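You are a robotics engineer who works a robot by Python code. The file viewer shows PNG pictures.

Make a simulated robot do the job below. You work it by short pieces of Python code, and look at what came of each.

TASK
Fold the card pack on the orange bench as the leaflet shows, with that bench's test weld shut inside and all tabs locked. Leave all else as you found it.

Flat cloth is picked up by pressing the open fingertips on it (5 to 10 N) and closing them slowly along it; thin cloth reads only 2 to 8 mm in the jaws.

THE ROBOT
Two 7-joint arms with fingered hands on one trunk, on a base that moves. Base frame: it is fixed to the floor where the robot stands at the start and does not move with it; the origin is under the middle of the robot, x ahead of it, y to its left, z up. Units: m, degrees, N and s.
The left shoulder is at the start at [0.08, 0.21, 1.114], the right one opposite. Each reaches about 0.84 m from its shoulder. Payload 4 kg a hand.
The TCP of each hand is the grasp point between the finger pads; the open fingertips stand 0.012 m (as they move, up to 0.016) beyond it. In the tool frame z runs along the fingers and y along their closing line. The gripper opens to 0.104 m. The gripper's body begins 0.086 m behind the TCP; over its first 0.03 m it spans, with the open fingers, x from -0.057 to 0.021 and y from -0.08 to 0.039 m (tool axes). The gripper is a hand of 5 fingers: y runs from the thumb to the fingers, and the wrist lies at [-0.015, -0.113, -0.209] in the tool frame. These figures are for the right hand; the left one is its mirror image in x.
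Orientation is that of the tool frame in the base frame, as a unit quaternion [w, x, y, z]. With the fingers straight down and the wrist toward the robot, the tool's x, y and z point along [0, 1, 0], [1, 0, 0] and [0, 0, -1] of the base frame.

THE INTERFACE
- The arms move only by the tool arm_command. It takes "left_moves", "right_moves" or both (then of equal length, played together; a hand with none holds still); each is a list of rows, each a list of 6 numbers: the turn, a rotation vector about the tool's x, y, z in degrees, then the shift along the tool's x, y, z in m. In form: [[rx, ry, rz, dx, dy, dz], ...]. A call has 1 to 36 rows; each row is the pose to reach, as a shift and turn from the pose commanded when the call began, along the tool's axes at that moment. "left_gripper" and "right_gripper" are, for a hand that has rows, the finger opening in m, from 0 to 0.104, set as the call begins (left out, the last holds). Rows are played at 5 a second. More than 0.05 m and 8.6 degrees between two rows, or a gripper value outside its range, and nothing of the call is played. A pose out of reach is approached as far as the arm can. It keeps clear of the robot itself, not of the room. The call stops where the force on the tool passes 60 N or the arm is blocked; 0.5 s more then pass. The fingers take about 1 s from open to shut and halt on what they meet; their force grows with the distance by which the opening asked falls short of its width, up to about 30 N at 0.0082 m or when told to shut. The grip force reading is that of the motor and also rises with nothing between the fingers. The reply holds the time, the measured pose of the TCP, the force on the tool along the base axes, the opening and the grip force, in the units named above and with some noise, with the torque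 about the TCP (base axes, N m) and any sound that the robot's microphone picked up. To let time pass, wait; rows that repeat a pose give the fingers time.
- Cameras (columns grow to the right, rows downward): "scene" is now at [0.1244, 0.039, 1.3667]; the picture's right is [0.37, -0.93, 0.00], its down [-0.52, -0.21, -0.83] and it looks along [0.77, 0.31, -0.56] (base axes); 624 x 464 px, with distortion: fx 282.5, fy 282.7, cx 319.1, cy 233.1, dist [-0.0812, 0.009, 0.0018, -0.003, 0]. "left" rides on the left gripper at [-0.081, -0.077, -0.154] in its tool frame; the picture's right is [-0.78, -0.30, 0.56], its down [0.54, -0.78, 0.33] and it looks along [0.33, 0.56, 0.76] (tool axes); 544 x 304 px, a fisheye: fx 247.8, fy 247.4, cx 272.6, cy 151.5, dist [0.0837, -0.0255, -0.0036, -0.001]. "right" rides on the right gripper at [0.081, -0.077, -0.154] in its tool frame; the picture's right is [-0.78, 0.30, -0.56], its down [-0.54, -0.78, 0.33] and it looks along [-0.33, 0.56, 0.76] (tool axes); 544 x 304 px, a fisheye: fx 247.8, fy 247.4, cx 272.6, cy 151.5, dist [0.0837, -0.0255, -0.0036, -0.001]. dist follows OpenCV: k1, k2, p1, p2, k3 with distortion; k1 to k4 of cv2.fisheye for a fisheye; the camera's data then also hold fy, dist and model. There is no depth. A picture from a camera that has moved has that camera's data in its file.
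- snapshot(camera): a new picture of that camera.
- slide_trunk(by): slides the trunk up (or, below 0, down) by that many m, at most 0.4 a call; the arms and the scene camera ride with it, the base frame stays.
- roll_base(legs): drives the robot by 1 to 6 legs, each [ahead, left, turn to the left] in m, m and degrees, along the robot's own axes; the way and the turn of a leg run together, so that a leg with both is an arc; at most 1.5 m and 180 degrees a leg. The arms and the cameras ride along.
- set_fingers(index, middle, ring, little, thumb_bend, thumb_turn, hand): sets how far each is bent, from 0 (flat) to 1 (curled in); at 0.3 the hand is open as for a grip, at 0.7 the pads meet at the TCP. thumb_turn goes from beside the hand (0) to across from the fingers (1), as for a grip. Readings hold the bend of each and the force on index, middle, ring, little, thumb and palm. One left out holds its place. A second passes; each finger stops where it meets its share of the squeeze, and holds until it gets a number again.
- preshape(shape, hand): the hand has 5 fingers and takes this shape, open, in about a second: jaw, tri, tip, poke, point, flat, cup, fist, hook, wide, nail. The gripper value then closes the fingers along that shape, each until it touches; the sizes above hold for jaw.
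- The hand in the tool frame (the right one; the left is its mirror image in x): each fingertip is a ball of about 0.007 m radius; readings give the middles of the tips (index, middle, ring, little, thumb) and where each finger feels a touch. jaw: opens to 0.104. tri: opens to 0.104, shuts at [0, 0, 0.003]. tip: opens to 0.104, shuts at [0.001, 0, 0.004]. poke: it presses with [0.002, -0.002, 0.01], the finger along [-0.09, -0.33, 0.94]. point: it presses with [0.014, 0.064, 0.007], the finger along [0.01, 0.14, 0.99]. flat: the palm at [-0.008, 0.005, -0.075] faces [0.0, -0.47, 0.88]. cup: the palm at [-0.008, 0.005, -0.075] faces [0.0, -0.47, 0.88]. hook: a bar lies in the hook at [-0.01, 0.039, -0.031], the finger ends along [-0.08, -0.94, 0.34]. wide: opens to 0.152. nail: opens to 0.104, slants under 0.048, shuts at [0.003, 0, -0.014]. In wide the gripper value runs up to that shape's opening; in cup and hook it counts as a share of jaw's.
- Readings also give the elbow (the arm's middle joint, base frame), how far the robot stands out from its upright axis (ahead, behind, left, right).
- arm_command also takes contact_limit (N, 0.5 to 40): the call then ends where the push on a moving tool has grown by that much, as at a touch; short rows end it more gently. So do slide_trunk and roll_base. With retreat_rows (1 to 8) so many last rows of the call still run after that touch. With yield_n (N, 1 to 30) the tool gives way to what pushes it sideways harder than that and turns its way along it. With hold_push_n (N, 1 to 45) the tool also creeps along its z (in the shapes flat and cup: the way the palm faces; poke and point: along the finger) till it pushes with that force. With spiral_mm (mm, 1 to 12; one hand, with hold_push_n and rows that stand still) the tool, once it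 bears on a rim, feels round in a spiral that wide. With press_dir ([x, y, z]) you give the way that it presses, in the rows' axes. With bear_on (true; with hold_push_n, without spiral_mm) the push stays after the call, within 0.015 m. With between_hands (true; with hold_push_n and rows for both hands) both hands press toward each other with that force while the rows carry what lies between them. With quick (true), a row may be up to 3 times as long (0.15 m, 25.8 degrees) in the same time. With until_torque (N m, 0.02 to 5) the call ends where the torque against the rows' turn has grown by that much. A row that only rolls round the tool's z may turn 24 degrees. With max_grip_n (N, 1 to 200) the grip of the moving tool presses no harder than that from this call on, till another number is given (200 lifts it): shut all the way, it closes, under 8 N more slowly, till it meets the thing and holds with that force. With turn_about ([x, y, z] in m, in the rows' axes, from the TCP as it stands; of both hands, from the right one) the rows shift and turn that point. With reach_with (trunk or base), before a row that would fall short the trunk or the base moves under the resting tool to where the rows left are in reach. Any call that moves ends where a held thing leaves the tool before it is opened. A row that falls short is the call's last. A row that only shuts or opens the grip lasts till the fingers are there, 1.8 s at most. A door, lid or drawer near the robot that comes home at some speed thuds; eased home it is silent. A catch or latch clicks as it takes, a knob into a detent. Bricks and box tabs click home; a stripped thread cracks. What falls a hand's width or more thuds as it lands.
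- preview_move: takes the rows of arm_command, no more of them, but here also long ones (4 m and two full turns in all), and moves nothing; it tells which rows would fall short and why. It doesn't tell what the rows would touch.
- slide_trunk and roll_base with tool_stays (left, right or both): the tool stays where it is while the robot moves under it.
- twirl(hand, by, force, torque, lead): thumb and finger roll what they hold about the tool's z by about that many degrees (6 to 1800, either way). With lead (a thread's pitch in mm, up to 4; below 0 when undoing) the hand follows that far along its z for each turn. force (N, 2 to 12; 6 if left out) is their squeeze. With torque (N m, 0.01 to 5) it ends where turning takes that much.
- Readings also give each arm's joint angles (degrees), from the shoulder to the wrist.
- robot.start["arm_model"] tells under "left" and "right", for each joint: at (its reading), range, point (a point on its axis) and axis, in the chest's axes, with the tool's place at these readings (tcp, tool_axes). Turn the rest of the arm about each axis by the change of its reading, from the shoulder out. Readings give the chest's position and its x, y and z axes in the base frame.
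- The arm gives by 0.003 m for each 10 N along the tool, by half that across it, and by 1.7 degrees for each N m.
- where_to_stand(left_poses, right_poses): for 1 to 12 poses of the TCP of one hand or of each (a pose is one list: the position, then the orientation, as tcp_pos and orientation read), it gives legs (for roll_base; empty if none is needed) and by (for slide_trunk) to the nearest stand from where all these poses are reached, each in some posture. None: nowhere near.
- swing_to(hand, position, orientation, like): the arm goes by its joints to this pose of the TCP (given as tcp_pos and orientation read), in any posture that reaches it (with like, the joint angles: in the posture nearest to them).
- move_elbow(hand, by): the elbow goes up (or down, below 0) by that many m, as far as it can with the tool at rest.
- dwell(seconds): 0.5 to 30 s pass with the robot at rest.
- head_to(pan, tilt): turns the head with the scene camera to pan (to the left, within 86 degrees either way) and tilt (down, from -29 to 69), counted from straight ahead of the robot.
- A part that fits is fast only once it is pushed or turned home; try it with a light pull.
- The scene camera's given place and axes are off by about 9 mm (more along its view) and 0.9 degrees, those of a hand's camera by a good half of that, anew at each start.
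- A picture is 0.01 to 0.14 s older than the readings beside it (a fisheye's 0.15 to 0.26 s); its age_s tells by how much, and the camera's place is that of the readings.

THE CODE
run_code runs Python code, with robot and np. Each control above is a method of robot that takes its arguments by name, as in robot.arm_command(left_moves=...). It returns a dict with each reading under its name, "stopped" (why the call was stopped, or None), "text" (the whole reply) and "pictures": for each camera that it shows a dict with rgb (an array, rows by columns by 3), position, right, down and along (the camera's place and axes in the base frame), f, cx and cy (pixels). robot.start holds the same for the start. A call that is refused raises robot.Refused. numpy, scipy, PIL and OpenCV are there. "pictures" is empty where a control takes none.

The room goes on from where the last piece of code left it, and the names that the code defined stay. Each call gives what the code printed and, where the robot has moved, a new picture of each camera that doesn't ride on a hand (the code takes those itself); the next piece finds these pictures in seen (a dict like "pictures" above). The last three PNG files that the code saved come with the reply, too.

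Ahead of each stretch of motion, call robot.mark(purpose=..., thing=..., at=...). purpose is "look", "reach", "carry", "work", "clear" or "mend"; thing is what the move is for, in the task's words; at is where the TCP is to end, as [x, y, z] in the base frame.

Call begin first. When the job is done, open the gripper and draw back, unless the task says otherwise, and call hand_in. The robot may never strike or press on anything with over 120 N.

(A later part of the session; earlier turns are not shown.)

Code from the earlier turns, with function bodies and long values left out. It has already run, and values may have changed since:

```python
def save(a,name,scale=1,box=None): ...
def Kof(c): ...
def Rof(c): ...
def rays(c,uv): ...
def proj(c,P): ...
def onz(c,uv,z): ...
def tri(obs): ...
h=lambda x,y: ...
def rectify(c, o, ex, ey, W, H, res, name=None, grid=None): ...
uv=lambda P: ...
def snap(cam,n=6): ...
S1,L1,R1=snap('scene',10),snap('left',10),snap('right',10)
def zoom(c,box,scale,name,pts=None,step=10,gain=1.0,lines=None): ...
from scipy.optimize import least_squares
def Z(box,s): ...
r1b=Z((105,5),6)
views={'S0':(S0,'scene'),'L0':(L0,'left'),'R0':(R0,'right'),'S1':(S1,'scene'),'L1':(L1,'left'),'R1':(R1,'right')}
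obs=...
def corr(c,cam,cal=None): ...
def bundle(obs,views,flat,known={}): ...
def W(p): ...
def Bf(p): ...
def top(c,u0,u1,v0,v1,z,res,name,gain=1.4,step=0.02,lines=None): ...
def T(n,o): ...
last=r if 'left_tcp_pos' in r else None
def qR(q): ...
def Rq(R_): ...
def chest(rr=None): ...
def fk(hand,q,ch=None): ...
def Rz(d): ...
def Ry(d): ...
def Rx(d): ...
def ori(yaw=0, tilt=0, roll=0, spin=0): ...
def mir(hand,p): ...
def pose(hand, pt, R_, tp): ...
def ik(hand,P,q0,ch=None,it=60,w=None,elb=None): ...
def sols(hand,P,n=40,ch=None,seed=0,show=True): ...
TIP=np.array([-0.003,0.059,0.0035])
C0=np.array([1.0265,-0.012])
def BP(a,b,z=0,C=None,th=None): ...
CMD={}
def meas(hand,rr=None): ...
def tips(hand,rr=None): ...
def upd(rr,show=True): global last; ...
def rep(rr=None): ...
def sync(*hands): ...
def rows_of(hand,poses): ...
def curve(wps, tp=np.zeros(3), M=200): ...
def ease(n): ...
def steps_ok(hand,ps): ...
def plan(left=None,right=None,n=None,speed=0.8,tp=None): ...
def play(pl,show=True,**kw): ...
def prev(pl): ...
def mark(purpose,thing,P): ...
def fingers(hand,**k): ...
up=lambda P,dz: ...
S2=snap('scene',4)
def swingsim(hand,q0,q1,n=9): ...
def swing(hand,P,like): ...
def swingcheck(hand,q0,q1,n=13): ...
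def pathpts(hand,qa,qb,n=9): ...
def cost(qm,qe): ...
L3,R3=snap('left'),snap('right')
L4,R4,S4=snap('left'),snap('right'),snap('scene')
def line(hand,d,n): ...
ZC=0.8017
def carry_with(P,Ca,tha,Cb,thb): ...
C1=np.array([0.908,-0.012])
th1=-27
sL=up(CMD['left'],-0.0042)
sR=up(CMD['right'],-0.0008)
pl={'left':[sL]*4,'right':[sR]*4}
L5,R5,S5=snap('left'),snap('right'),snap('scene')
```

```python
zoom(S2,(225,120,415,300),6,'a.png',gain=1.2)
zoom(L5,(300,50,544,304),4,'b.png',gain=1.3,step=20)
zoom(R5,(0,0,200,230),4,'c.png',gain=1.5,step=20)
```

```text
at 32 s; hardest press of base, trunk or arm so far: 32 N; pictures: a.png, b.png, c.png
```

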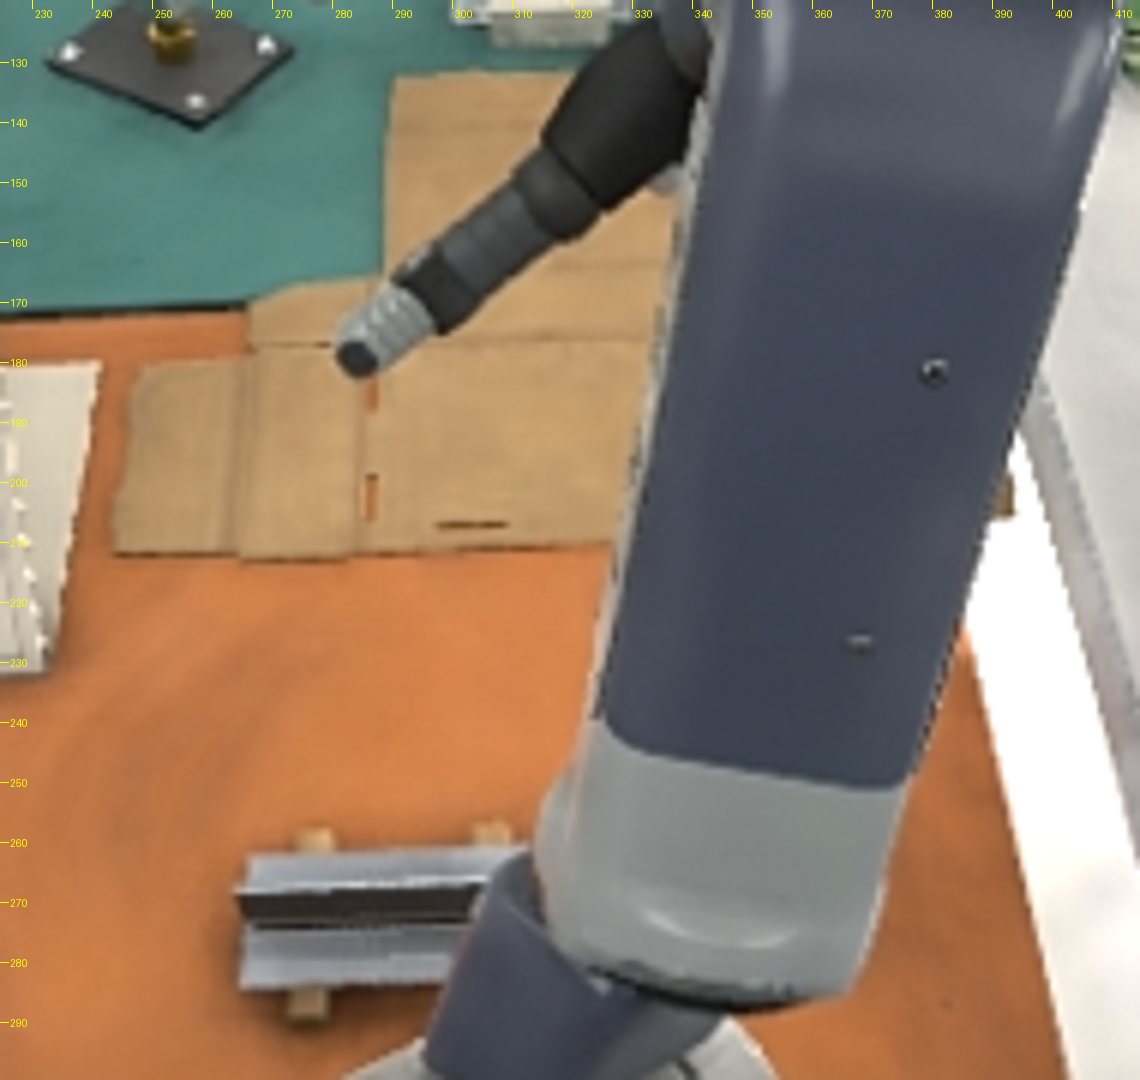

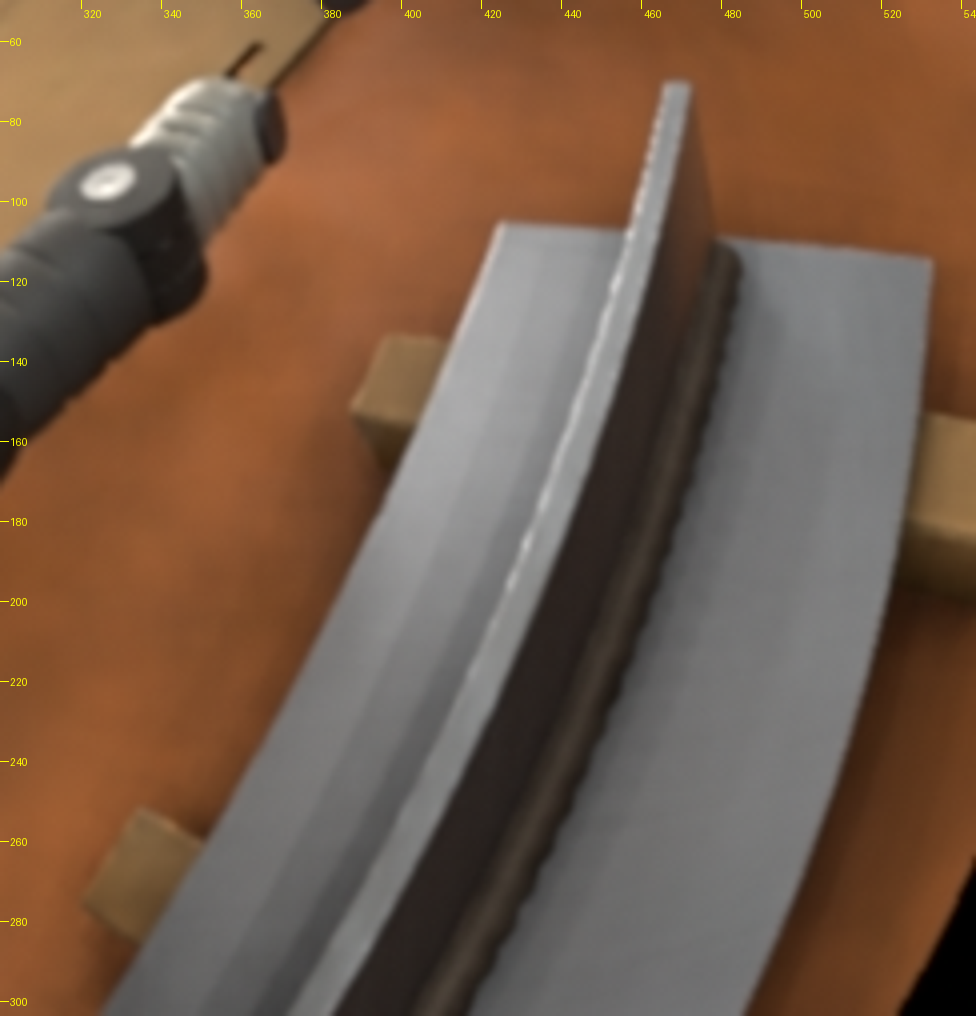

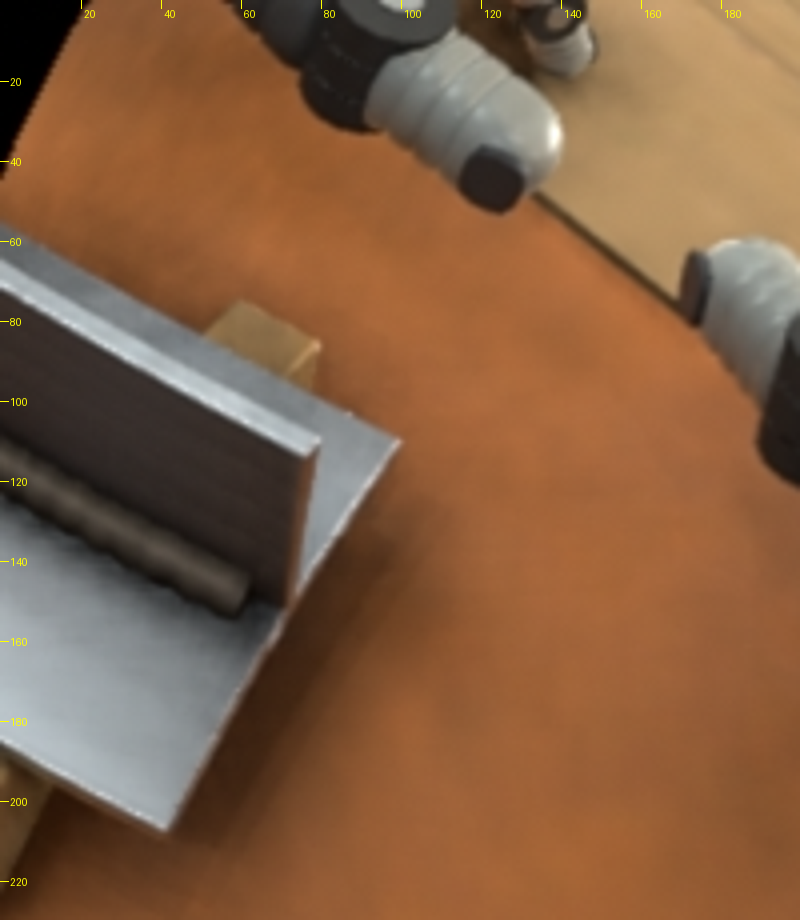

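```python
r3=Z((60,0),4); r4=Z((40,0),4); l4=Z((170,0),4); s2=Z((225,120),6); l5=Z((300,50),4); r5=Z((0,0),4)
views.update({'R3':(R3,'right'),'R4':(R4,'right'),'L4':(L4,'left'),'S2':(S2,'scene'),'L5':(L5,'left'),'R5':(R5,'right')})
def add(n,**k): obs.setdefault(n,{}).update(k)
add('slotLB',R3=r3(255,219)); add('slotLF',R3=r3(75,278),S2=s2(370,498))
add('slotFL',R3=r3(117,412),R4=r4(238,203),L4=l4(537,702),S2=s2(472,525))
add('slotFR',R3=r3(360,657),R4=r4(518,478),L4=l4(845,407))
add('slotRF',R3=r3(544,742),L4=l4(929,244))
add('lidL0',R3=r3(428,182),R4=r4(572,44),S2=s2(383,276)); add('lidR0',R4=r4(935,363),L4=l4(600,167))
add('lidL',R3=r3(644,142),R4=r4(785,42),L4=l4(198,370),S2=s2(394,78)); add('lidR',R3=r3(877,353),R4=r4(1030,265),L4=l4(432,138))
add('wingLF',L4=l4(58,1144),S2=s2(113,552))
add('outRF',R3=r3(673,989),R4=r4(895,882),L4=l4(1187,122))
add('outLF',L4=l4(207,1053),S2=s2(240,561),R1=r1b(192,484))
add('wBL',S2=s2(247,855)); add('wFL',S2=s2(239,988)); add('ribL',S2=s2(235,890)); add('leafbase',S2=s2(101,361))
add('wBR',L5=l5(499,222),R5=r5(401,440)); add('wFR',L5=l5(933,260),R5=r5(166,831)); add('ribR',L5=l5(678,82),R5=r5(315,446))
add('blkRb',L5=l5(385,334),R5=r5(321,345)); add('blkRb2',L5=l5(351,405),R5=r5(243,300))
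obs['leafTL'].pop('L0',None); obs['cornerTop'].pop('L0',None)
flat=['slotLF','slotLB','slotFL','slotFR','slotRF','lidL0','lidR0','outRF','outLF']
cal,zb,PT,s=bundle(obs,views,flat)
print({k:(np.degrees(v[:3]),v[3:]) for k,v in cal.items()},zb,np.sqrt(np.mean(s.fun**2)))
CAL=cal
for n,P in PT.items():
    e={v:np.round(proj(corr(*views[v]),P)[0]-p,1).tolist() for v,p in obs[n].items()}
    print(n,Bf(P).round(4),{k:v for k,v in e.items() if max(map(abs,v))>0.7})
```

```text
{'scene': (array([-0.4877, -0.1524,  0.0043]), array([0.0013, 0.0083, 0.0009])), 'left': (array([-0.2575, -0.2497,  0.083 ]), array([-0.0055, -0.0023, -0.0034])), 'right': (array([-0.0317,  0.4293,  0.3177]), array([0.0049, 0.0001, 0.0004]))} 0.8083301412371677 0.8088731498180046
wBL [0.8002 0.1208 0.8202] {}
wFL [0.7439 0.1211 0.8207] {'L1': [0.2, -0.9]}
wBR [0.7994 0.0009 0.8208] {}
wFR [0.7435 0.0013 0.8209] {'R0': [-2.1, 1.4]}
ribL [0.7719 0.121  0.8437] {'L1': [0.8, 0.1]}
ribR [0.7714 0.0013 0.8447] {}
blkL [0.7328 0.0962 0.8159] {}
blkR [0.7321 0.0263 0.817 ] {}
wingLF [0.9713 0.1944 0.8059] {}
slotLF [0.9952 0.0772 0.8082] {}
slotLB [1.0654 0.0775 0.8082] {}
slotFL [0.976  0.0302 0.8082] {'L0': [-0.4, -1.3], 'R4': [0.8, -0.2], 'L4': [0.2, 1.0]}
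slotFR [ 0.9759 -0.0593  0.8084] {'S0': [-1.0, 0.0], 'R4': [1.4, -0.1], 'L4': [1.6, 0.6]}
slotRF [ 0.9951 -0.1059  0.8086] {'R3': [1.2, -0.9]}
lidL0 [1.1506 0.0735 0.8083] {}
lidR0 [ 1.1513 -0.1012  0.8086] {'L4': [-0.1, 1.3]}
lidL [1.3212 0.069  0.81  ] {'L0': [-1.1, -0.1]}
lidR [ 1.3231 -0.0987  0.81  ] {'R1': [-0.8, 0.2]}
leafbase [1.1002 0.2157 0.8029] {}
leafBR [0.9063 0.2158 0.8046] {}
leafTL [1.0479 0.6316 1.0726] {}
leafTR [1.0673 0.2186 1.0623] {'S0': [0.2, 0.9], 'L0': [-0.9, 0.0]}
fa [0.942  0.2755 0.8777] {'L0': [-0.9, -0.2]}
fb [0.9098 0.276  0.8183] {}
x3 [0.996  0.3263 0.9668] {}
cornerTop [ 0.6413 -0.1874  0.7973] {}
cornerBot [ 0.6423 -0.1882  0.7574] {}
label [0.6299 0.1805 0.7947] {}
outRF [ 0.9613 -0.1653  0.8083] {'R4': [1.1, -0.3], 'L4': [1.1, 0.7]}
outLF [0.9619 0.1354 0.8083] {}
blkRb [0.8113 0.0187 0.8173] {}
blkRb2 [0.8107 0.0313 0.8185] {}
at 32 s; hardest press of base, trunk or arm so far: 32 N; pictures: none, as the robot has not moved
```

```python
ZC=0.8023
def bundle(obs,views,flat,known={},zfix=None):
    names=list(obs); vn=list(views)
    P0=np.array([tri([(corr(views[v][0],views[v][1]),p) for v,p in obs[n].items()])[0] if len(obs[n])>1 else known[n][0] for n in names])
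    nv=len(vn)
    def res(x):
        cal={k:x[i*6:i*6+6] for i,k in enumerate(('scene','left','right'))}; dv=x[19:19+6*nv].reshape(-1,6); P=x[19+6*nv:].reshape(-1,3); out=[]
        for j,(v,(c,cam)) in enumerate(views.items()):
            idx=[i for i,n in enumerate(names) if v in obs[n]]
            if idx: out.append(((proj(corr(c,cam,{cam:cal[cam]+dv[j]}),P[idx])-np.array([obs[names[i]][v] for i in idx]))/0.4).ravel())
        out.append((dv/np.array([.0015]*3+[.0008]*3)).ravel())
        for k,s in (('scene',1),('left',.6),('right',.6)):
            out.append(cal[k][:3]/(np.radians(0.55)*s)); out.append(cal[k][3:]/(np.array([.004,.004,.007])*s))
        out.append(np.array([(P[names.index(n),2]-x[18])/0.0005 for n in flat]))
        if zfix: out.append([(x[18]-zfix)/0.0005])
        for n,(p,sg) in known.items(): out.append((P[names.index(n)]-p)/sg)
        return np.concatenate(out)
    x0=np.r_[CAL['scene'],CAL['left'],CAL['right'],0.805,np.zeros(6*nv),P0.ravel()]
    s=least_squares(res,x0,loss='soft_l1',x_scale=0.01,max_nfev=25)
    x=s.x; cal={k:x[i*6:i*6+6] for i,k in enumerate(('scene','left','right'))}
    print('per view',{v:np.r_[np.degrees(d[:3]),d[3:]*1000].round(1).tolist() for v,d in zip(vn,x[19:19+6*nv].reshape(-1,6))})
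    return cal,x[18],dict(zip(names,x[19+6*nv:].reshape(-1,3))),s
cal,zb,PT,s=bundle(obs,views,flat,zfix=ZC)
print({k:(np.degrees(v[:3]),v[3:]) for k,v in cal.items()},zb,np.sqrt(np.mean(s.fun**2)),s.cost)
CAL=cal
for n,P in PT.items(): print(n,Bf(P).round(4))
# check with the fingertips
cR4,cL4=corr(R4,'right'),corr(L4,'left')
tL=np.array([[1.0179,0.0344,0.8297],[0.9341,-0.0306,0.8648]]); tR=np.array([[1.0245,-0.1324,0.8334],[0.9419,-0.0662,0.8687]])
def circ(c,p,r=0.007,n=24):
    d=W(p)-c['position']; d/=np.linalg.norm(d); e1=np.cross(d,[0,0,1.]); e1/=np.linalg.norm(e1); e2=np.cross(d,e1)
    return proj(c,[W(p)+r*(np.cos(t)*e1+np.sin(t)*e2) for t in np.linspace(0,2*np.pi,n)])
zoom(cR4,(90,0,220,110),8,'a.png',gain=1.4,lines=[circ(cR4,p) for p in np.r_[tL,tR]])
zoom(cL4,(310,0,440,110),8,'b.png',gain=1.4,lines=[circ(cL4,p) for p in np.r_[tL,tR]])
cS4=corr(S4,'scene'); zoom(cS4,(270,160,400,230),9,'c.png',gain=1.3,lines=[circ(cS4,p) for p in np.r_[tL,tR]])
```

```text
per view {'S0': [-0.0, 0.0, -0.0, -0.0, 0.3, 0.0], 'L0': [0.1, -0.0, -0.0, 0.1, -0.4, -0.3], 'R0': [-0.0, -0.0, -0.0, -0.2, 0.6, -0.1], 'S1': [-0.0, -0.0, 0.0, -0.1, 0.1, 0.0], 'L1': [-0.0, -0.0, -0.0, -0.0, -0.4, 0.3], 'R1': [0.0, 0.0, 0.0, -0.1, -1.2, 1.4], 'R3': [0.0, 0.0, 0.0, 0.0, -0.5, -0.1], 'R4': [-0.0, 0.0, 0.0, 0.5, 0.2, 0.2], 'L4': [-0.1, 0.0, 0.0, -0.0, 1.1, -0.2], 'S2': [0.1, 0.0, 0.0, 0.2, -0.3, -0.0], 'L5': [-0.0, -0.0, -0.0, -0.1, -0.0, 0.2], 'R5': [-0.0, 0.0, -0.0, 0.0, 0.7, -0.7]}
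{'scene': (array([-0.4389, -0.1783, -0.0857]), array([0.0021, 0.0133, 0.003 ])), 'left': (array([-0.4122, -0.2736,  0.0455]), array([-0.0014, -0.0007, -0.0015])), 'right': (array([-0.2026,  0.2377,  0.0809]), array([0.0034, 0.0025, 0.0032]))} 0.8024477226512828 0.6200110421951796 58.683323136726806
wBL [0.7992 0.12   0.8156]
wFL [0.7429 0.1202 0.8157]
wBR [0.7984 0.     0.8163]
wFR [0.7425 0.0003 0.8164]
ribL [0.7709 0.1202 0.8387]
ribR [0.7705 0.0004 0.8403]
blkL [0.7318 0.0953 0.8111]
blkR [0.7313 0.0253 0.8121]
wingLF [0.9694 0.1939 0.8011]
slotLF [0.9949 0.0769 0.8025]
slotLB [1.0652 0.0774 0.8025]
slotFL [0.9762 0.0298 0.8023]
slotFR [ 0.9765 -0.0598  0.8023]
slotRF [ 0.9948 -0.1065  0.8028]
lidL0 [1.1507 0.0732 0.8024]
lidR0 [ 1.1514 -0.102   0.8028]
lidL [1.323  0.0695 0.8029]
lidR [ 1.3248 -0.0989  0.803 ]
leafbase [1.0981 0.2152 0.7983]
leafBR [0.905  0.2151 0.7997]
leafTL [1.0444 0.6298 1.0679]
leafTR [1.0641 0.218  1.058 ]
fa [0.9408 0.2749 0.8725]
fb [0.9084 0.2753 0.8131]
x3 [0.9935 0.3255 0.9624]
cornerTop [ 0.6252 -0.1833  0.8083]
cornerBot [ 0.6264 -0.1842  0.7696]
label [0.6294 0.1797 0.7885]
outRF [ 0.9624 -0.1669  0.8023]
outLF [0.9607 0.1354 0.8025]
blkRb [0.8102 0.0179 0.8128]
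blkRb2 [0.8095 0.0304 0.8141]
at 32 s; hardest press of base, trunk or arm so far: 32 N; pictures: a.png, b.png, c.png
```

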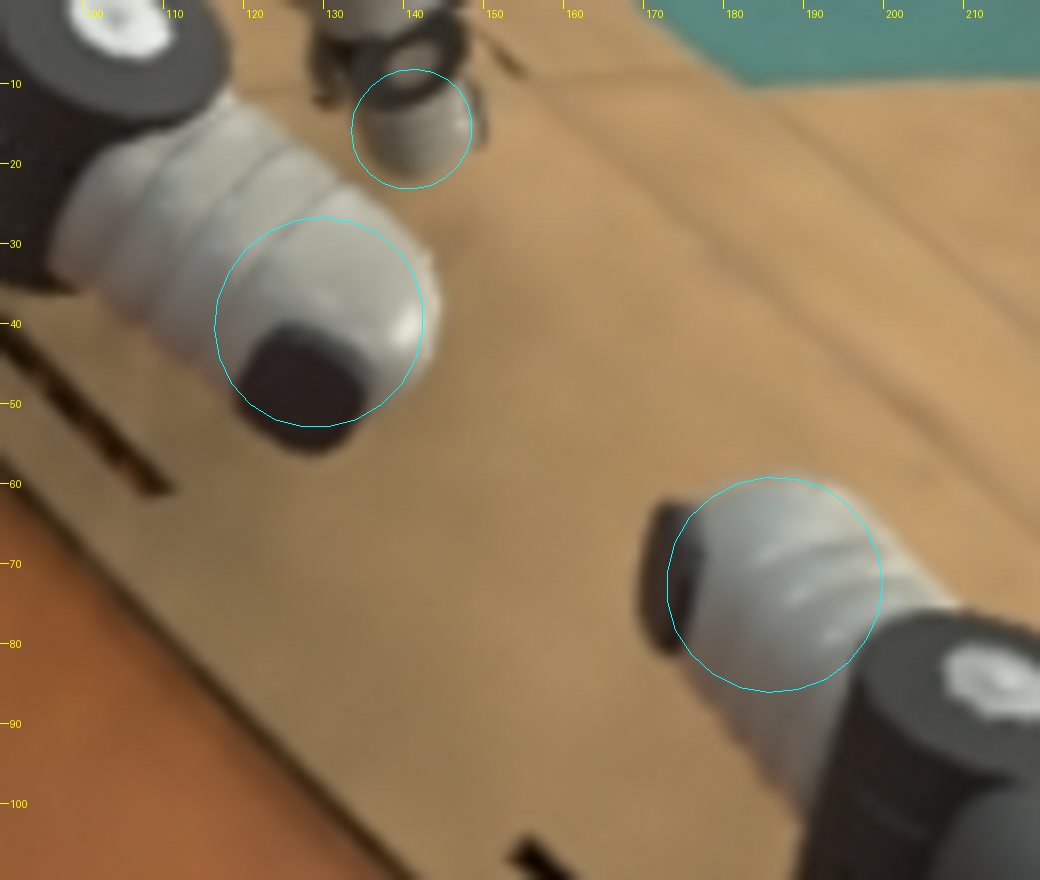

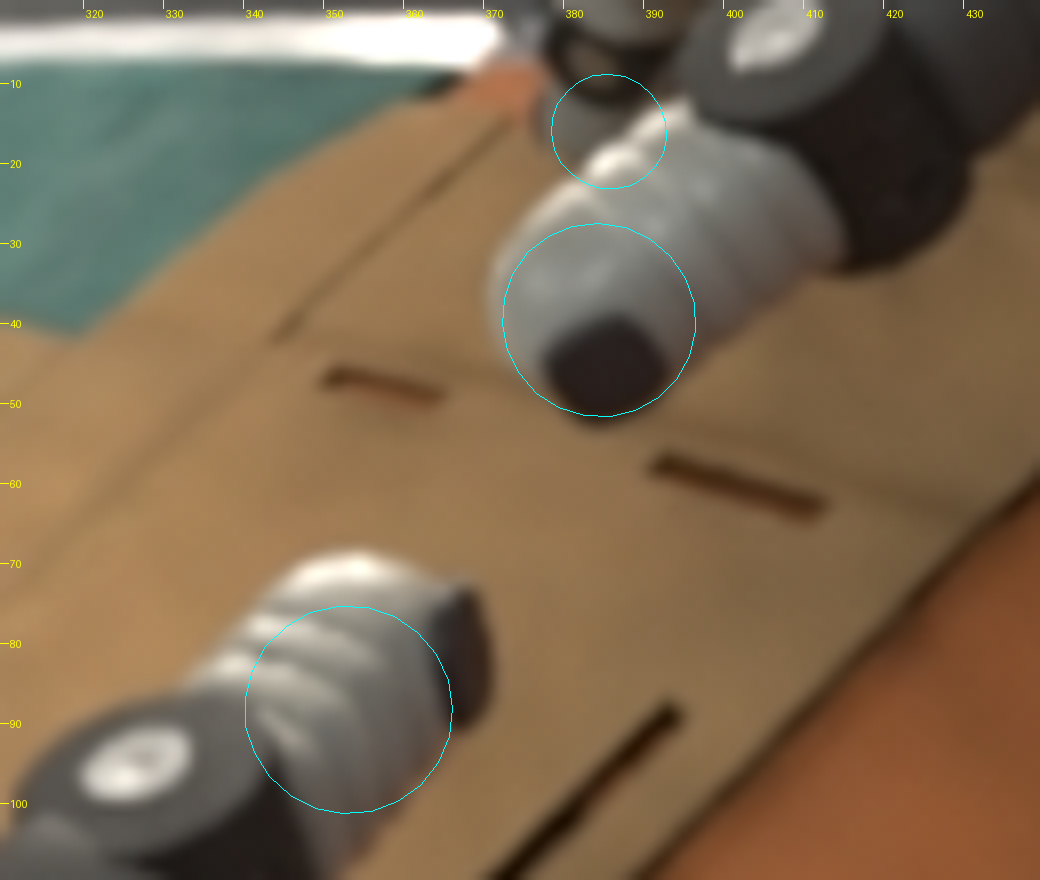

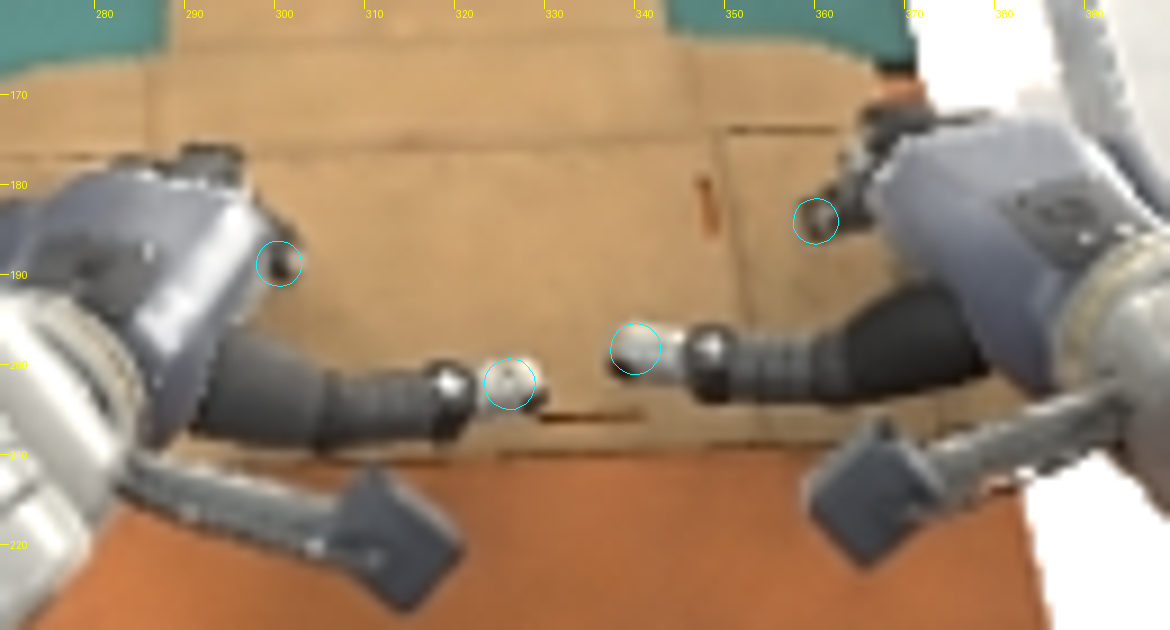

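```python
ZC=0.8024
top(corr(R3,'right'),0.95,1.17,-0.24,0.02,ZC,0.0002,'a.png',1.5,0.01)
top(corr(R1,'right'),0.95,1.35,-0.12,0.22,ZC,0.0003,'b.png',1.5,0.01)
```

```text
at 32 s; hardest press of base, trunk or arm so far: 32 N; pictures: a.png, b.png
```

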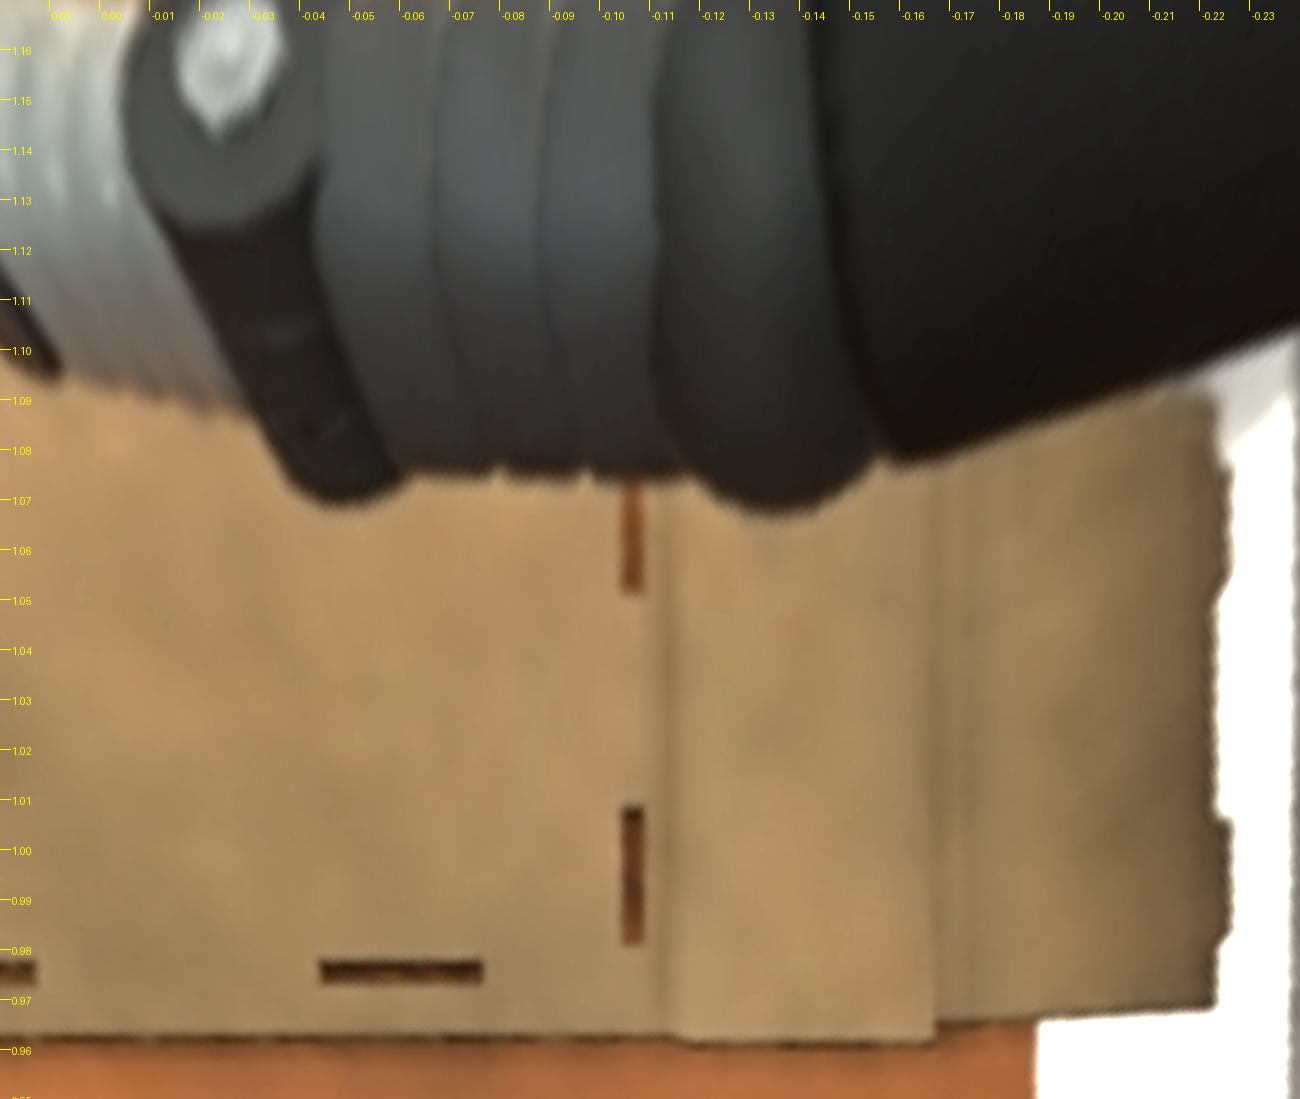

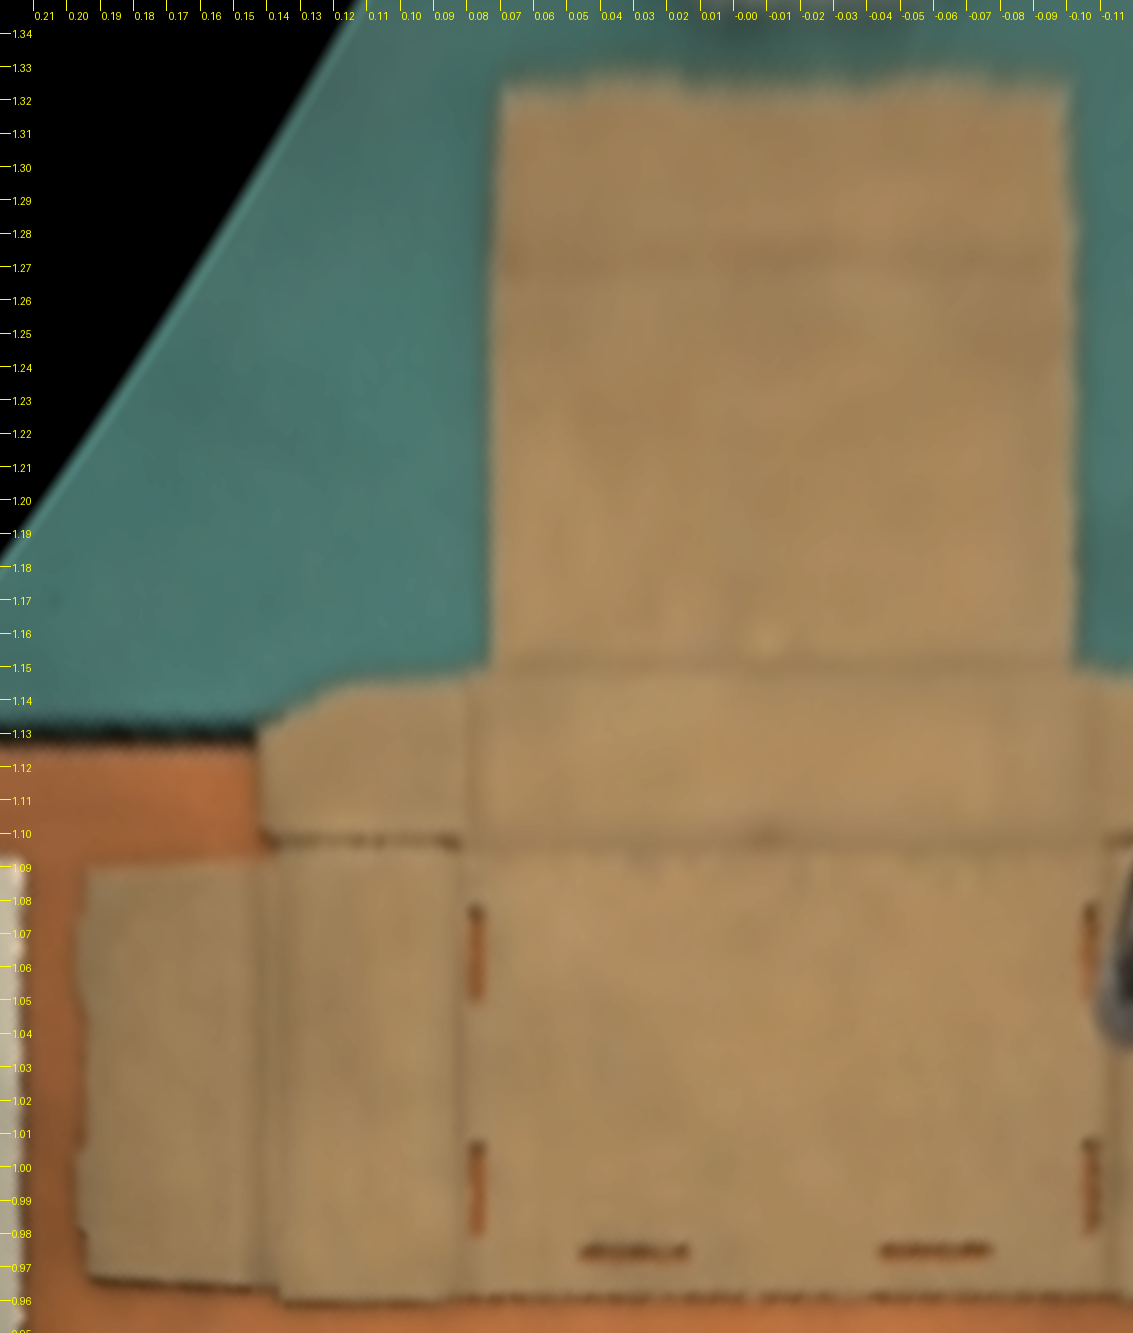

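```python
ST=dict(u=0.947,v=-0.019,th=-17.4,z=0,pit=0,rol=0,bk=0,ld=0,fp=0,eL=0,eR=0,wL=0,rL=0,iL=0,wR=0,rR=0,iR=0)
def frames(s):
    F={}; R0_=Rz(s['th'])@Ry(s['pit'])@Rx(s['rol']); F['base']=(np.array([s['u'],s['v'],ZC+s['z']]),R0_)
    def ch(par,off,R_): p,Rp=F[par]; return (p+Rp@np.array(off),Rp@R_)
    F['bk']=ch('base',[0.0675,0,0],Ry(-s['bk'])); F['ld']=ch('bk',[0.0535,0,0],Ry(-s['ld'])); F['fp']=ch('ld',[0.122,0,0],Ry(-s['fp']))
    for k,g in(('L',1),('R',-1)):
        F['e'+k]=ch('bk',[0,g*0.094,0],Rx(g*s['e'+k]))
        F['w'+k]=ch('base',[0,g*0.0985,0],Rx(g*s['w'+k])); F['r'+k]=ch('w'+k,[0,g*0.0535,0],Rx(g*s['r'+k])); F['i'+k]=ch('r'+k,[0,g*0.007,0],Rx(g*s['i'+k]))
    return F
def rect(a0,a1,b0,b1): return [(a0,b0),(a1,b0),(a1,b1),(a0,b1),(a0,b0)]
POLY={'base':[rect(-.0675,.0675,-.0985,.0985)]+[rect(a-.014,a+.014,b-.0022,b+.0022) for a in(-.035,.035) for b in(-.092,.092)]+[rect(-.0567,-.0523,b-.0165,b+.0165) for b in(-.045,.045)],
'bk':[rect(0,.0535,-.094,.094)],'ld':[rect(0,.122,-.0877,.0877)],
'fp':[[(0,-.0877),(.05,-.085),(.05,-.06),(.053,-.058),(.053,-.032),(.05,-.03),(.05,.03),(.053,.032),(.053,.058),(.05,.06),(.05,.085),(0,.0877)]]}
for k,g in(('L',1),('R',-1)):
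    POLY['e'+k]=[[(.002,0),(.002,g*.063),(.035,g*.063),(.048,g*.038),(.05,0)]]
    POLY['w'+k]=[rect(-.0685,.0665,0,g*.0535)]; POLY['r'+k]=[rect(-.065,.064,0,g*.007)]
    POLY['i'+k]=[[(-.0645,0),(-.061,g*.0495),(-.048,g*.0495),(-.046,g*.0525),(-.024,g*.0525),(-.022,g*.0495),(.022,g*.0495),(.024,g*.0525),(.046,g*.0525),(.048,g*.0495),(.061,g*.0495),(.064,0)]]
def PP(panel,a,b,z=0,s=None):
    p,R_=frames(s or ST)[panel]; return p+R_@np.array([a,b,z])
def wire(s=None,only=None):
    F=frames(s or ST); out=[]
    for k,pls in POLY.items():
        if only and k not in only: continue
        for pl_ in pls:
            q=np.array(pl_); q=np.concatenate([np.linspace(q[i],q[i+1],6) for i in range(len(q)-1)])
            out.append(F[k][0]+np.c_[q,np.zeros(len(q))]@F[k][1].T)
    return out
def BP(a,b,z=0): return np.array([ST['u'],ST['v'],ZC])+Rz(ST['th'])@np.array([a,b,z])
def view(c,cam,name,box=None,scale=None,gain=1.3,over=True,s=None,only=None,tp=True):
    cc=corr(c,cam); ln=[proj(cc,W(w)) for w in wire(s,only)]
    if box is None:
        A=np.concatenate(ln); H_,W_=c['rgb'].shape[:2]
        box=(int(max(0,A[:,0].min()-15)),int(max(0,A[:,1].min()-15)),int(min(W_,A[:,0].max()+15)),int(min(H_,A[:,1].max()+15)))
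    scale=scale or min(1250/(box[2]-box[0]),1050/(box[3]-box[1]))
    if not over: ln=[]
    if tp and over: ln+=[circ(cc,p) for hd in('left','right') for p in tips(hd)]
    zoom(cc,box,scale,name,gain=gain,lines=ln,step=10 if scale>4.5 else 20)
    return Z(box[:2],scale)
def fit(pts,free,prior=None,sig=25):
    # pts: (camera picture, camera name, pixel, panel, a, b)
    cs=[corr(c,cam) for c,cam,*_ in pts]; x0=np.array([ST[k] for k in free],float); sc=np.array([0.001 if k in('u','v','z') else 1 for k in free])
    def f(x):
        s=dict(ST); s.update(zip(free,x*sc)); F=frames(s)
        e=[proj(cc,W(F[pn][0]+F[pn][1]@np.array([a,b,0])))[0]-np.array(px) for cc,(c,cam,px,pn,a,b) in zip(cs,pts)]
        return np.r_[np.ravel(e),(x-x0/sc)/sig*0.5]
    o=least_squares(f,x0/sc); ST.update(zip(free,map(float,o.x*sc)))
    print({k:round(ST[k],4 if k in('u','v','z') else 1) for k in free},'res',o.fun[:2*len(pts)].round(1))
view(S5,'scene','a.png')
def simq(hand,ps,q0=None,sub=3,show=True):
    q=np.array(last[hand+'_joint angles'] if q0 is None else q0,float); pv=CMD[hand]; out=[]
    for P in ps:
        q,e=ik(hand,P,q); pts=fk(hand,q)[2]; out.append(q)
        if show: print('  ',q.round(),'elbow',pts[3].round(2),'wrist',pts[5].round(2),'' if e<1e-3 else 'SHORT %.3f'%e)
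    return out
PR2=pose('right',PP('ld',0.075,-0.02,0.007),ori(5,18),TIP)
pl=plan(right=[(CMD['right'][0]+[0.05,0,0.03],CMD['right'][1]),(PR2[0]+[-0.04,0,0.03],PR2[1]),up(PR2,0.004)])
simq('right',pl['right']); prev(pl)
```

```text
[ 61. -24. -65. 108. -35. -42.  14.] elbow [ 0.36 -0.09  0.91] wrist [ 0.66 -0.1   0.97] 
   [ 79. -16. -87. 105. -32. -50.  19.] elbow [ 0.41 -0.12  0.9 ] wrist [ 0.69 -0.1   0.98] 
   [ 104.  -19. -107.   98.  -26.  -48.    8.] elbow [ 0.45 -0.1   0.9 ] wrist [ 0.73 -0.11  0.99] 
   [107. -35. -97.  91. -23. -42. -15.] elbow [ 0.47 -0.03  0.94] wrist [ 0.76 -0.1   0.98] SHORT 0.027
   [107. -34. -99.  85. -24. -42. -15.] elbow [ 0.47 -0.03  0.93] wrist [ 0.77 -0.08  0.96] SHORT 0.095
   [107. -54. -78.  83. -25. -30. -42.] elbow [0.5  0.04 1.01] wrist [ 0.77 -0.06  0.95] SHORT 0.122
   [107. -49. -81.  83. -17. -23. -42.] elbow [0.49 0.03 0.99] wrist [ 0.77 -0.08  0.94] SHORT 0.114
   [107. -47. -82.  81. -14. -20. -42.] elbow [0.49 0.02 0.98] wrist [ 0.77 -0.08  0.93] SHORT 0.124
right hand would fall short: row 4, 5, 6, 7, 8 (row 4: joint 1 at its end (1 is at the shoulder); short by 0.017 m and 2.0 degrees; another posture of the arm reaches the last pose; with reach_with the robot looks for a place from which the rows are in reach)
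right fingertips at the last pose, as now bent (base frame): [[1.087, 0.304, 0.813], [1.095, 0.29, 0.812], [1.1, 0.273, 0.816], [1.1, 0.255, 0.834], [0.992, 0.352, 0.848]]
at 32 s; hardest press of base, trunk or arm so far: 32 N; pictures: scene, a.png
```

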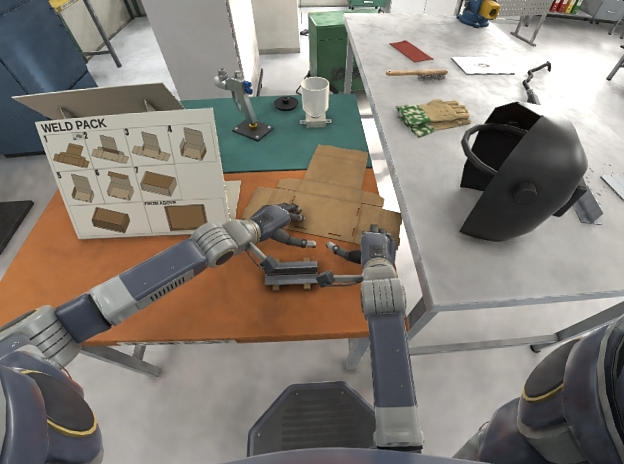

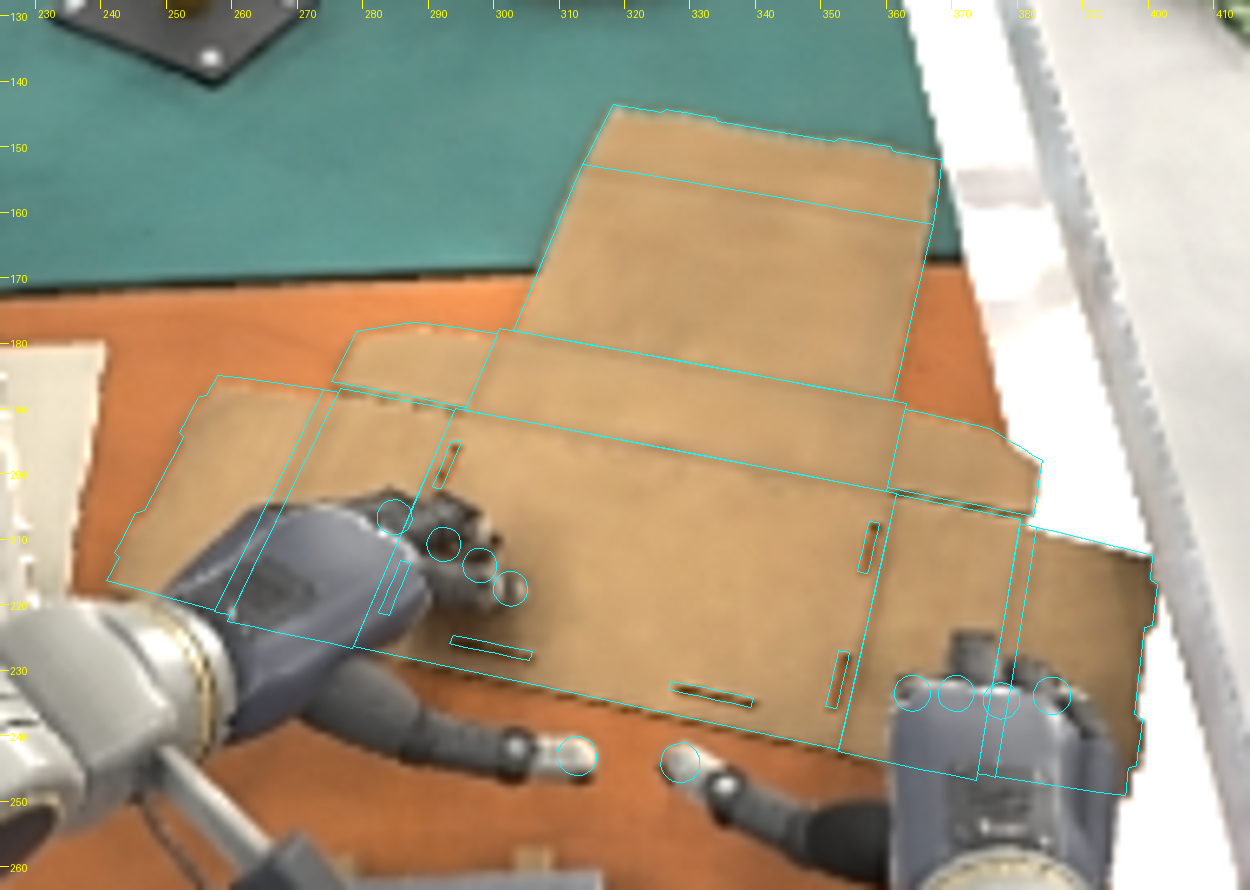

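```python
q0=last['right_joint angles']
for tgt,yw in (([0.87,-0.16,0.84],14),([0.84,-0.15,0.85],5),([0.83,-0.13,0.85],-5)):
    pl=plan(right=[(np.array(tgt),ori(yw,18))]); print(tgt); simq('right',pl['right'])
CM=dict(CMD)
Pl=up(CMD['right'],0.055); q1_=simq('right',[Pl])[0]
for tgt in (up(PR2,0.06),(np.array([0.95,-0.13,0.86]),ori(8,18))):
  for like in ([45,50,-70,75,20,-45,15],[35,45,-55,75,15,-45,5]):
    q2,e=ik('right',tgt,like); print(q2.round(),np.array(swingcheck('right',q1_,q2))); swingsim('right',q1_,q2,6)
```

```text
[0.87, -0.16, 0.84]
   [ 53. -23. -55. 110. -27. -40.   8.] elbow [ 0.35 -0.1   0.91] wrist [ 0.65 -0.12  0.96] 
   [ 49. -15. -51. 111. -12. -45.  -0.] elbow [ 0.37 -0.14  0.9 ] wrist [ 0.66 -0.15  0.97] 
   [ 48.  -8. -48. 111.   1. -50.  -9.] elbow [ 0.39 -0.16  0.89] wrist [ 0.68 -0.18  0.99] 
   [ 48.  -1. -46. 109.  13. -55. -16.] elbow [ 0.42 -0.19  0.88] wrist [ 0.7 -0.2  1. ] 
   [ 49.   2. -45. 108.  18. -57. -19.] elbow [ 0.43 -0.2   0.88] wrist [ 0.71 -0.22  1.  ] 
[0.84, -0.15, 0.85]
   [ 53. -24. -56. 111. -28. -40.   9.] elbow [ 0.35 -0.1   0.92] wrist [ 0.64 -0.12  0.97] 
   [ 50. -17. -52. 114. -15. -47.   1.] elbow [ 0.37 -0.13  0.9 ] wrist [ 0.65 -0.14  0.99] 
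   [ 49. -11. -50. 116.  -4. -53.  -6.] elbow [ 0.39 -0.15  0.89] wrist [ 0.66 -0.17  1.  ] 
   [ 49.  -8. -49. 116.   1. -56.  -9.] elbow [ 0.4  -0.17  0.89] wrist [ 0.67 -0.18  1.01] 
[0.83, -0.13, 0.85]
   [ 55. -25. -59. 112. -30. -42.  10.] elbow [ 0.35 -0.09  0.92] wrist [ 0.65 -0.11  0.97] 
   [ 56. -21. -61. 114. -25. -48.   8.] elbow [ 0.36 -0.11  0.91] wrist [ 0.65 -0.12  0.99] 
   [ 58. -16. -65. 117. -21. -54.   7.] elbow [ 0.38 -0.13  0.9 ] wrist [ 0.66 -0.13  1.01] 
   [ 59. -26. -66. 117. -35. -49.  11.] elbow [ 0.35 -0.08  0.92] wrist [ 0.64 -0.1   1.01] 
[ 21.  51. -60.  63.  13. -45.  37.] [0.084 0.088 0.764]
  tcp [ 0.82 -0.12  0.85] wrist [ 0.64 -0.1   1.01] elbow [ 0.35 -0.08  0.92]
  tcp [ 0.85 -0.1   0.8 ] wrist [ 0.67 -0.1   0.97] elbow [ 0.39 -0.16  0.89]
  tcp [ 0.88 -0.09  0.77] wrist [ 0.72 -0.11  0.94] elbow [ 0.44 -0.22  0.88]
  tcp [ 0.93 -0.1   0.76] wrist [ 0.77 -0.13  0.94] elbow [ 0.51 -0.27  0.9 ]
  tcp [ 1.   -0.11  0.79] wrist [ 0.84 -0.13  0.96] elbow [ 0.58 -0.29  0.93]
  tcp [ 1.07 -0.1   0.85] wrist [ 0.9  -0.13  1.02] elbow [ 0.65 -0.29  0.99]
[ 16.  46. -47.  63.   9. -46.  29.] [0.09  0.092 0.758]
  tcp [ 0.82 -0.12  0.85] wrist [ 0.64 -0.1   1.01] elbow [ 0.35 -0.08  0.92]
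  tcp [ 0.84 -0.11  0.8 ] wrist [ 0.67 -0.11  0.96] elbow [ 0.38 -0.15  0.89]
  tcp [ 0.88 -0.11  0.76] wrist [ 0.72 -0.12  0.94] elbow [ 0.43 -0.21  0.88]
  tcp [ 0.93 -0.12  0.76] wrist [ 0.77 -0.14  0.94] elbow [ 0.5  -0.25  0.89]
  tcp [ 1.   -0.12  0.79] wrist [ 0.84 -0.14  0.96] elbow [ 0.57 -0.27  0.92]
  tcp [ 1.07 -0.1   0.85] wrist [ 0.9  -0.13  1.02] elbow [ 0.64 -0.27  0.97]
[ 46.  35. -72.  95.  10. -54.  29.] [0.01  0.022 0.839]
  tcp [ 0.82 -0.12  0.85] wrist [ 0.64 -0.1   1.01] elbow [ 0.35 -0.08  0.92]
  tcp [ 0.84 -0.11  0.84] wrist [ 0.66 -0.11  1.  ] elbow [ 0.38 -0.14  0.9 ]
  tcp [ 0.87 -0.11  0.84] wrist [ 0.69 -0.13  0.99] elbow [ 0.42 -0.19  0.89]
  tcp [ 0.9  -0.11  0.84] wrist [ 0.72 -0.14  0.99] elbow [ 0.46 -0.24  0.89]
  tcp [ 0.92 -0.12  0.85] wrist [ 0.75 -0.15  1.  ] elbow [ 0.5  -0.29  0.9 ]
  tcp [ 0.95 -0.13  0.86] wrist [ 0.78 -0.17  1.02] elbow [ 0.54 -0.33  0.93]
[ 38.  26. -56.  95.   8. -56.  17.] [0.027 0.032 0.821]
  tcp [ 0.82 -0.12  0.85] wrist [ 0.64 -0.1   1.01] elbow [ 0.35 -0.08  0.92]
  tcp [ 0.84 -0.12  0.83] wrist [ 0.66 -0.11  0.99] elbow [ 0.38 -0.13  0.9 ]
  tcp [ 0.86 -0.12  0.82] wrist [ 0.68 -0.13  0.99] elbow [ 0.4  -0.18  0.89]
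  tcp [ 0.89 -0.13  0.82] wrist [ 0.71 -0.15  0.99] elbow [ 0.44 -0.22  0.88]
  tcp [ 0.92 -0.13  0.84] wrist [ 0.75 -0.16  1.  ] elbow [ 0.48 -0.26  0.89]
  tcp [ 0.95 -0.13  0.86] wrist [ 0.78 -0.17  1.02] elbow [ 0.53 -0.28  0.91]
at 32 s; hardest press of base, trunk or arm so far: 32 N; pictures: none, as the robot has not moved
```

```python
PR2=pose('right',PP('ld',0.07,-0.03,0.007),ori(16,18),TIP)
pl=plan(right=[(np.array([0.87,-0.155,0.835]),ori(16,18)),(np.array([0.97,-0.14,0.83]),ori(20,18)),up(PR2,0.004)])
simq('right',pl['right']); prev(pl); print(PR2[0])
```

```text
[ 50. -24. -52. 111. -25. -40.   6.] elbow [ 0.35 -0.1   0.92] wrist [ 0.64 -0.12  0.96] 
   [ 45. -16. -45. 114.  -8. -46.  -5.] elbow [ 0.36 -0.14  0.9 ] wrist [ 0.65 -0.16  0.98] 
   [ 44.  -8. -41. 112.   6. -52. -14.] elbow [ 0.39 -0.17  0.89] wrist [ 0.67 -0.19  0.99] 
   [ 44.   0. -40. 108.  18. -56. -21.] elbow [ 0.42 -0.2   0.88] wrist [ 0.7  -0.21  1.  ] 
   [ 42.   8. -42. 102.  22. -55. -19.] elbow [ 0.45 -0.22  0.89] wrist [ 0.73 -0.22  1.  ] 
   [ 38.  19. -43.  92.  25. -52. -14.] elbow [ 0.5  -0.26  0.9 ] wrist [ 0.78 -0.22  1.  ] 
   [ 33.  27. -43.  82.  28. -48. -11.] elbow [ 0.54 -0.27  0.91] wrist [ 0.82 -0.21  0.99] 
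   [ 26.  34. -42.  72.  27. -42.  -6.] elbow [ 0.57 -0.28  0.93] wrist [ 0.86 -0.2   0.98] 
   [ 21.  38. -42.  62.  27. -37.  -3.] elbow [ 0.6  -0.27  0.94] wrist [ 0.89 -0.19  0.97] 
   [ 18.  41. -41.  56.  27. -34.  -2.] elbow [ 0.62 -0.27  0.95] wrist [ 0.9  -0.18  0.96] 
every row is in reach
right fingertips at the last pose, as now bent (base frame): [[1.081, 0.293, 0.813], [1.092, 0.281, 0.812], [1.1, 0.265, 0.816], [1.103, 0.247, 0.834], [0.979, 0.322, 0.848]]
[ 1.0645 -0.1176  0.7945]
at 32 s; hardest press of base, trunk or arm so far: 32 N; pictures: scene
```

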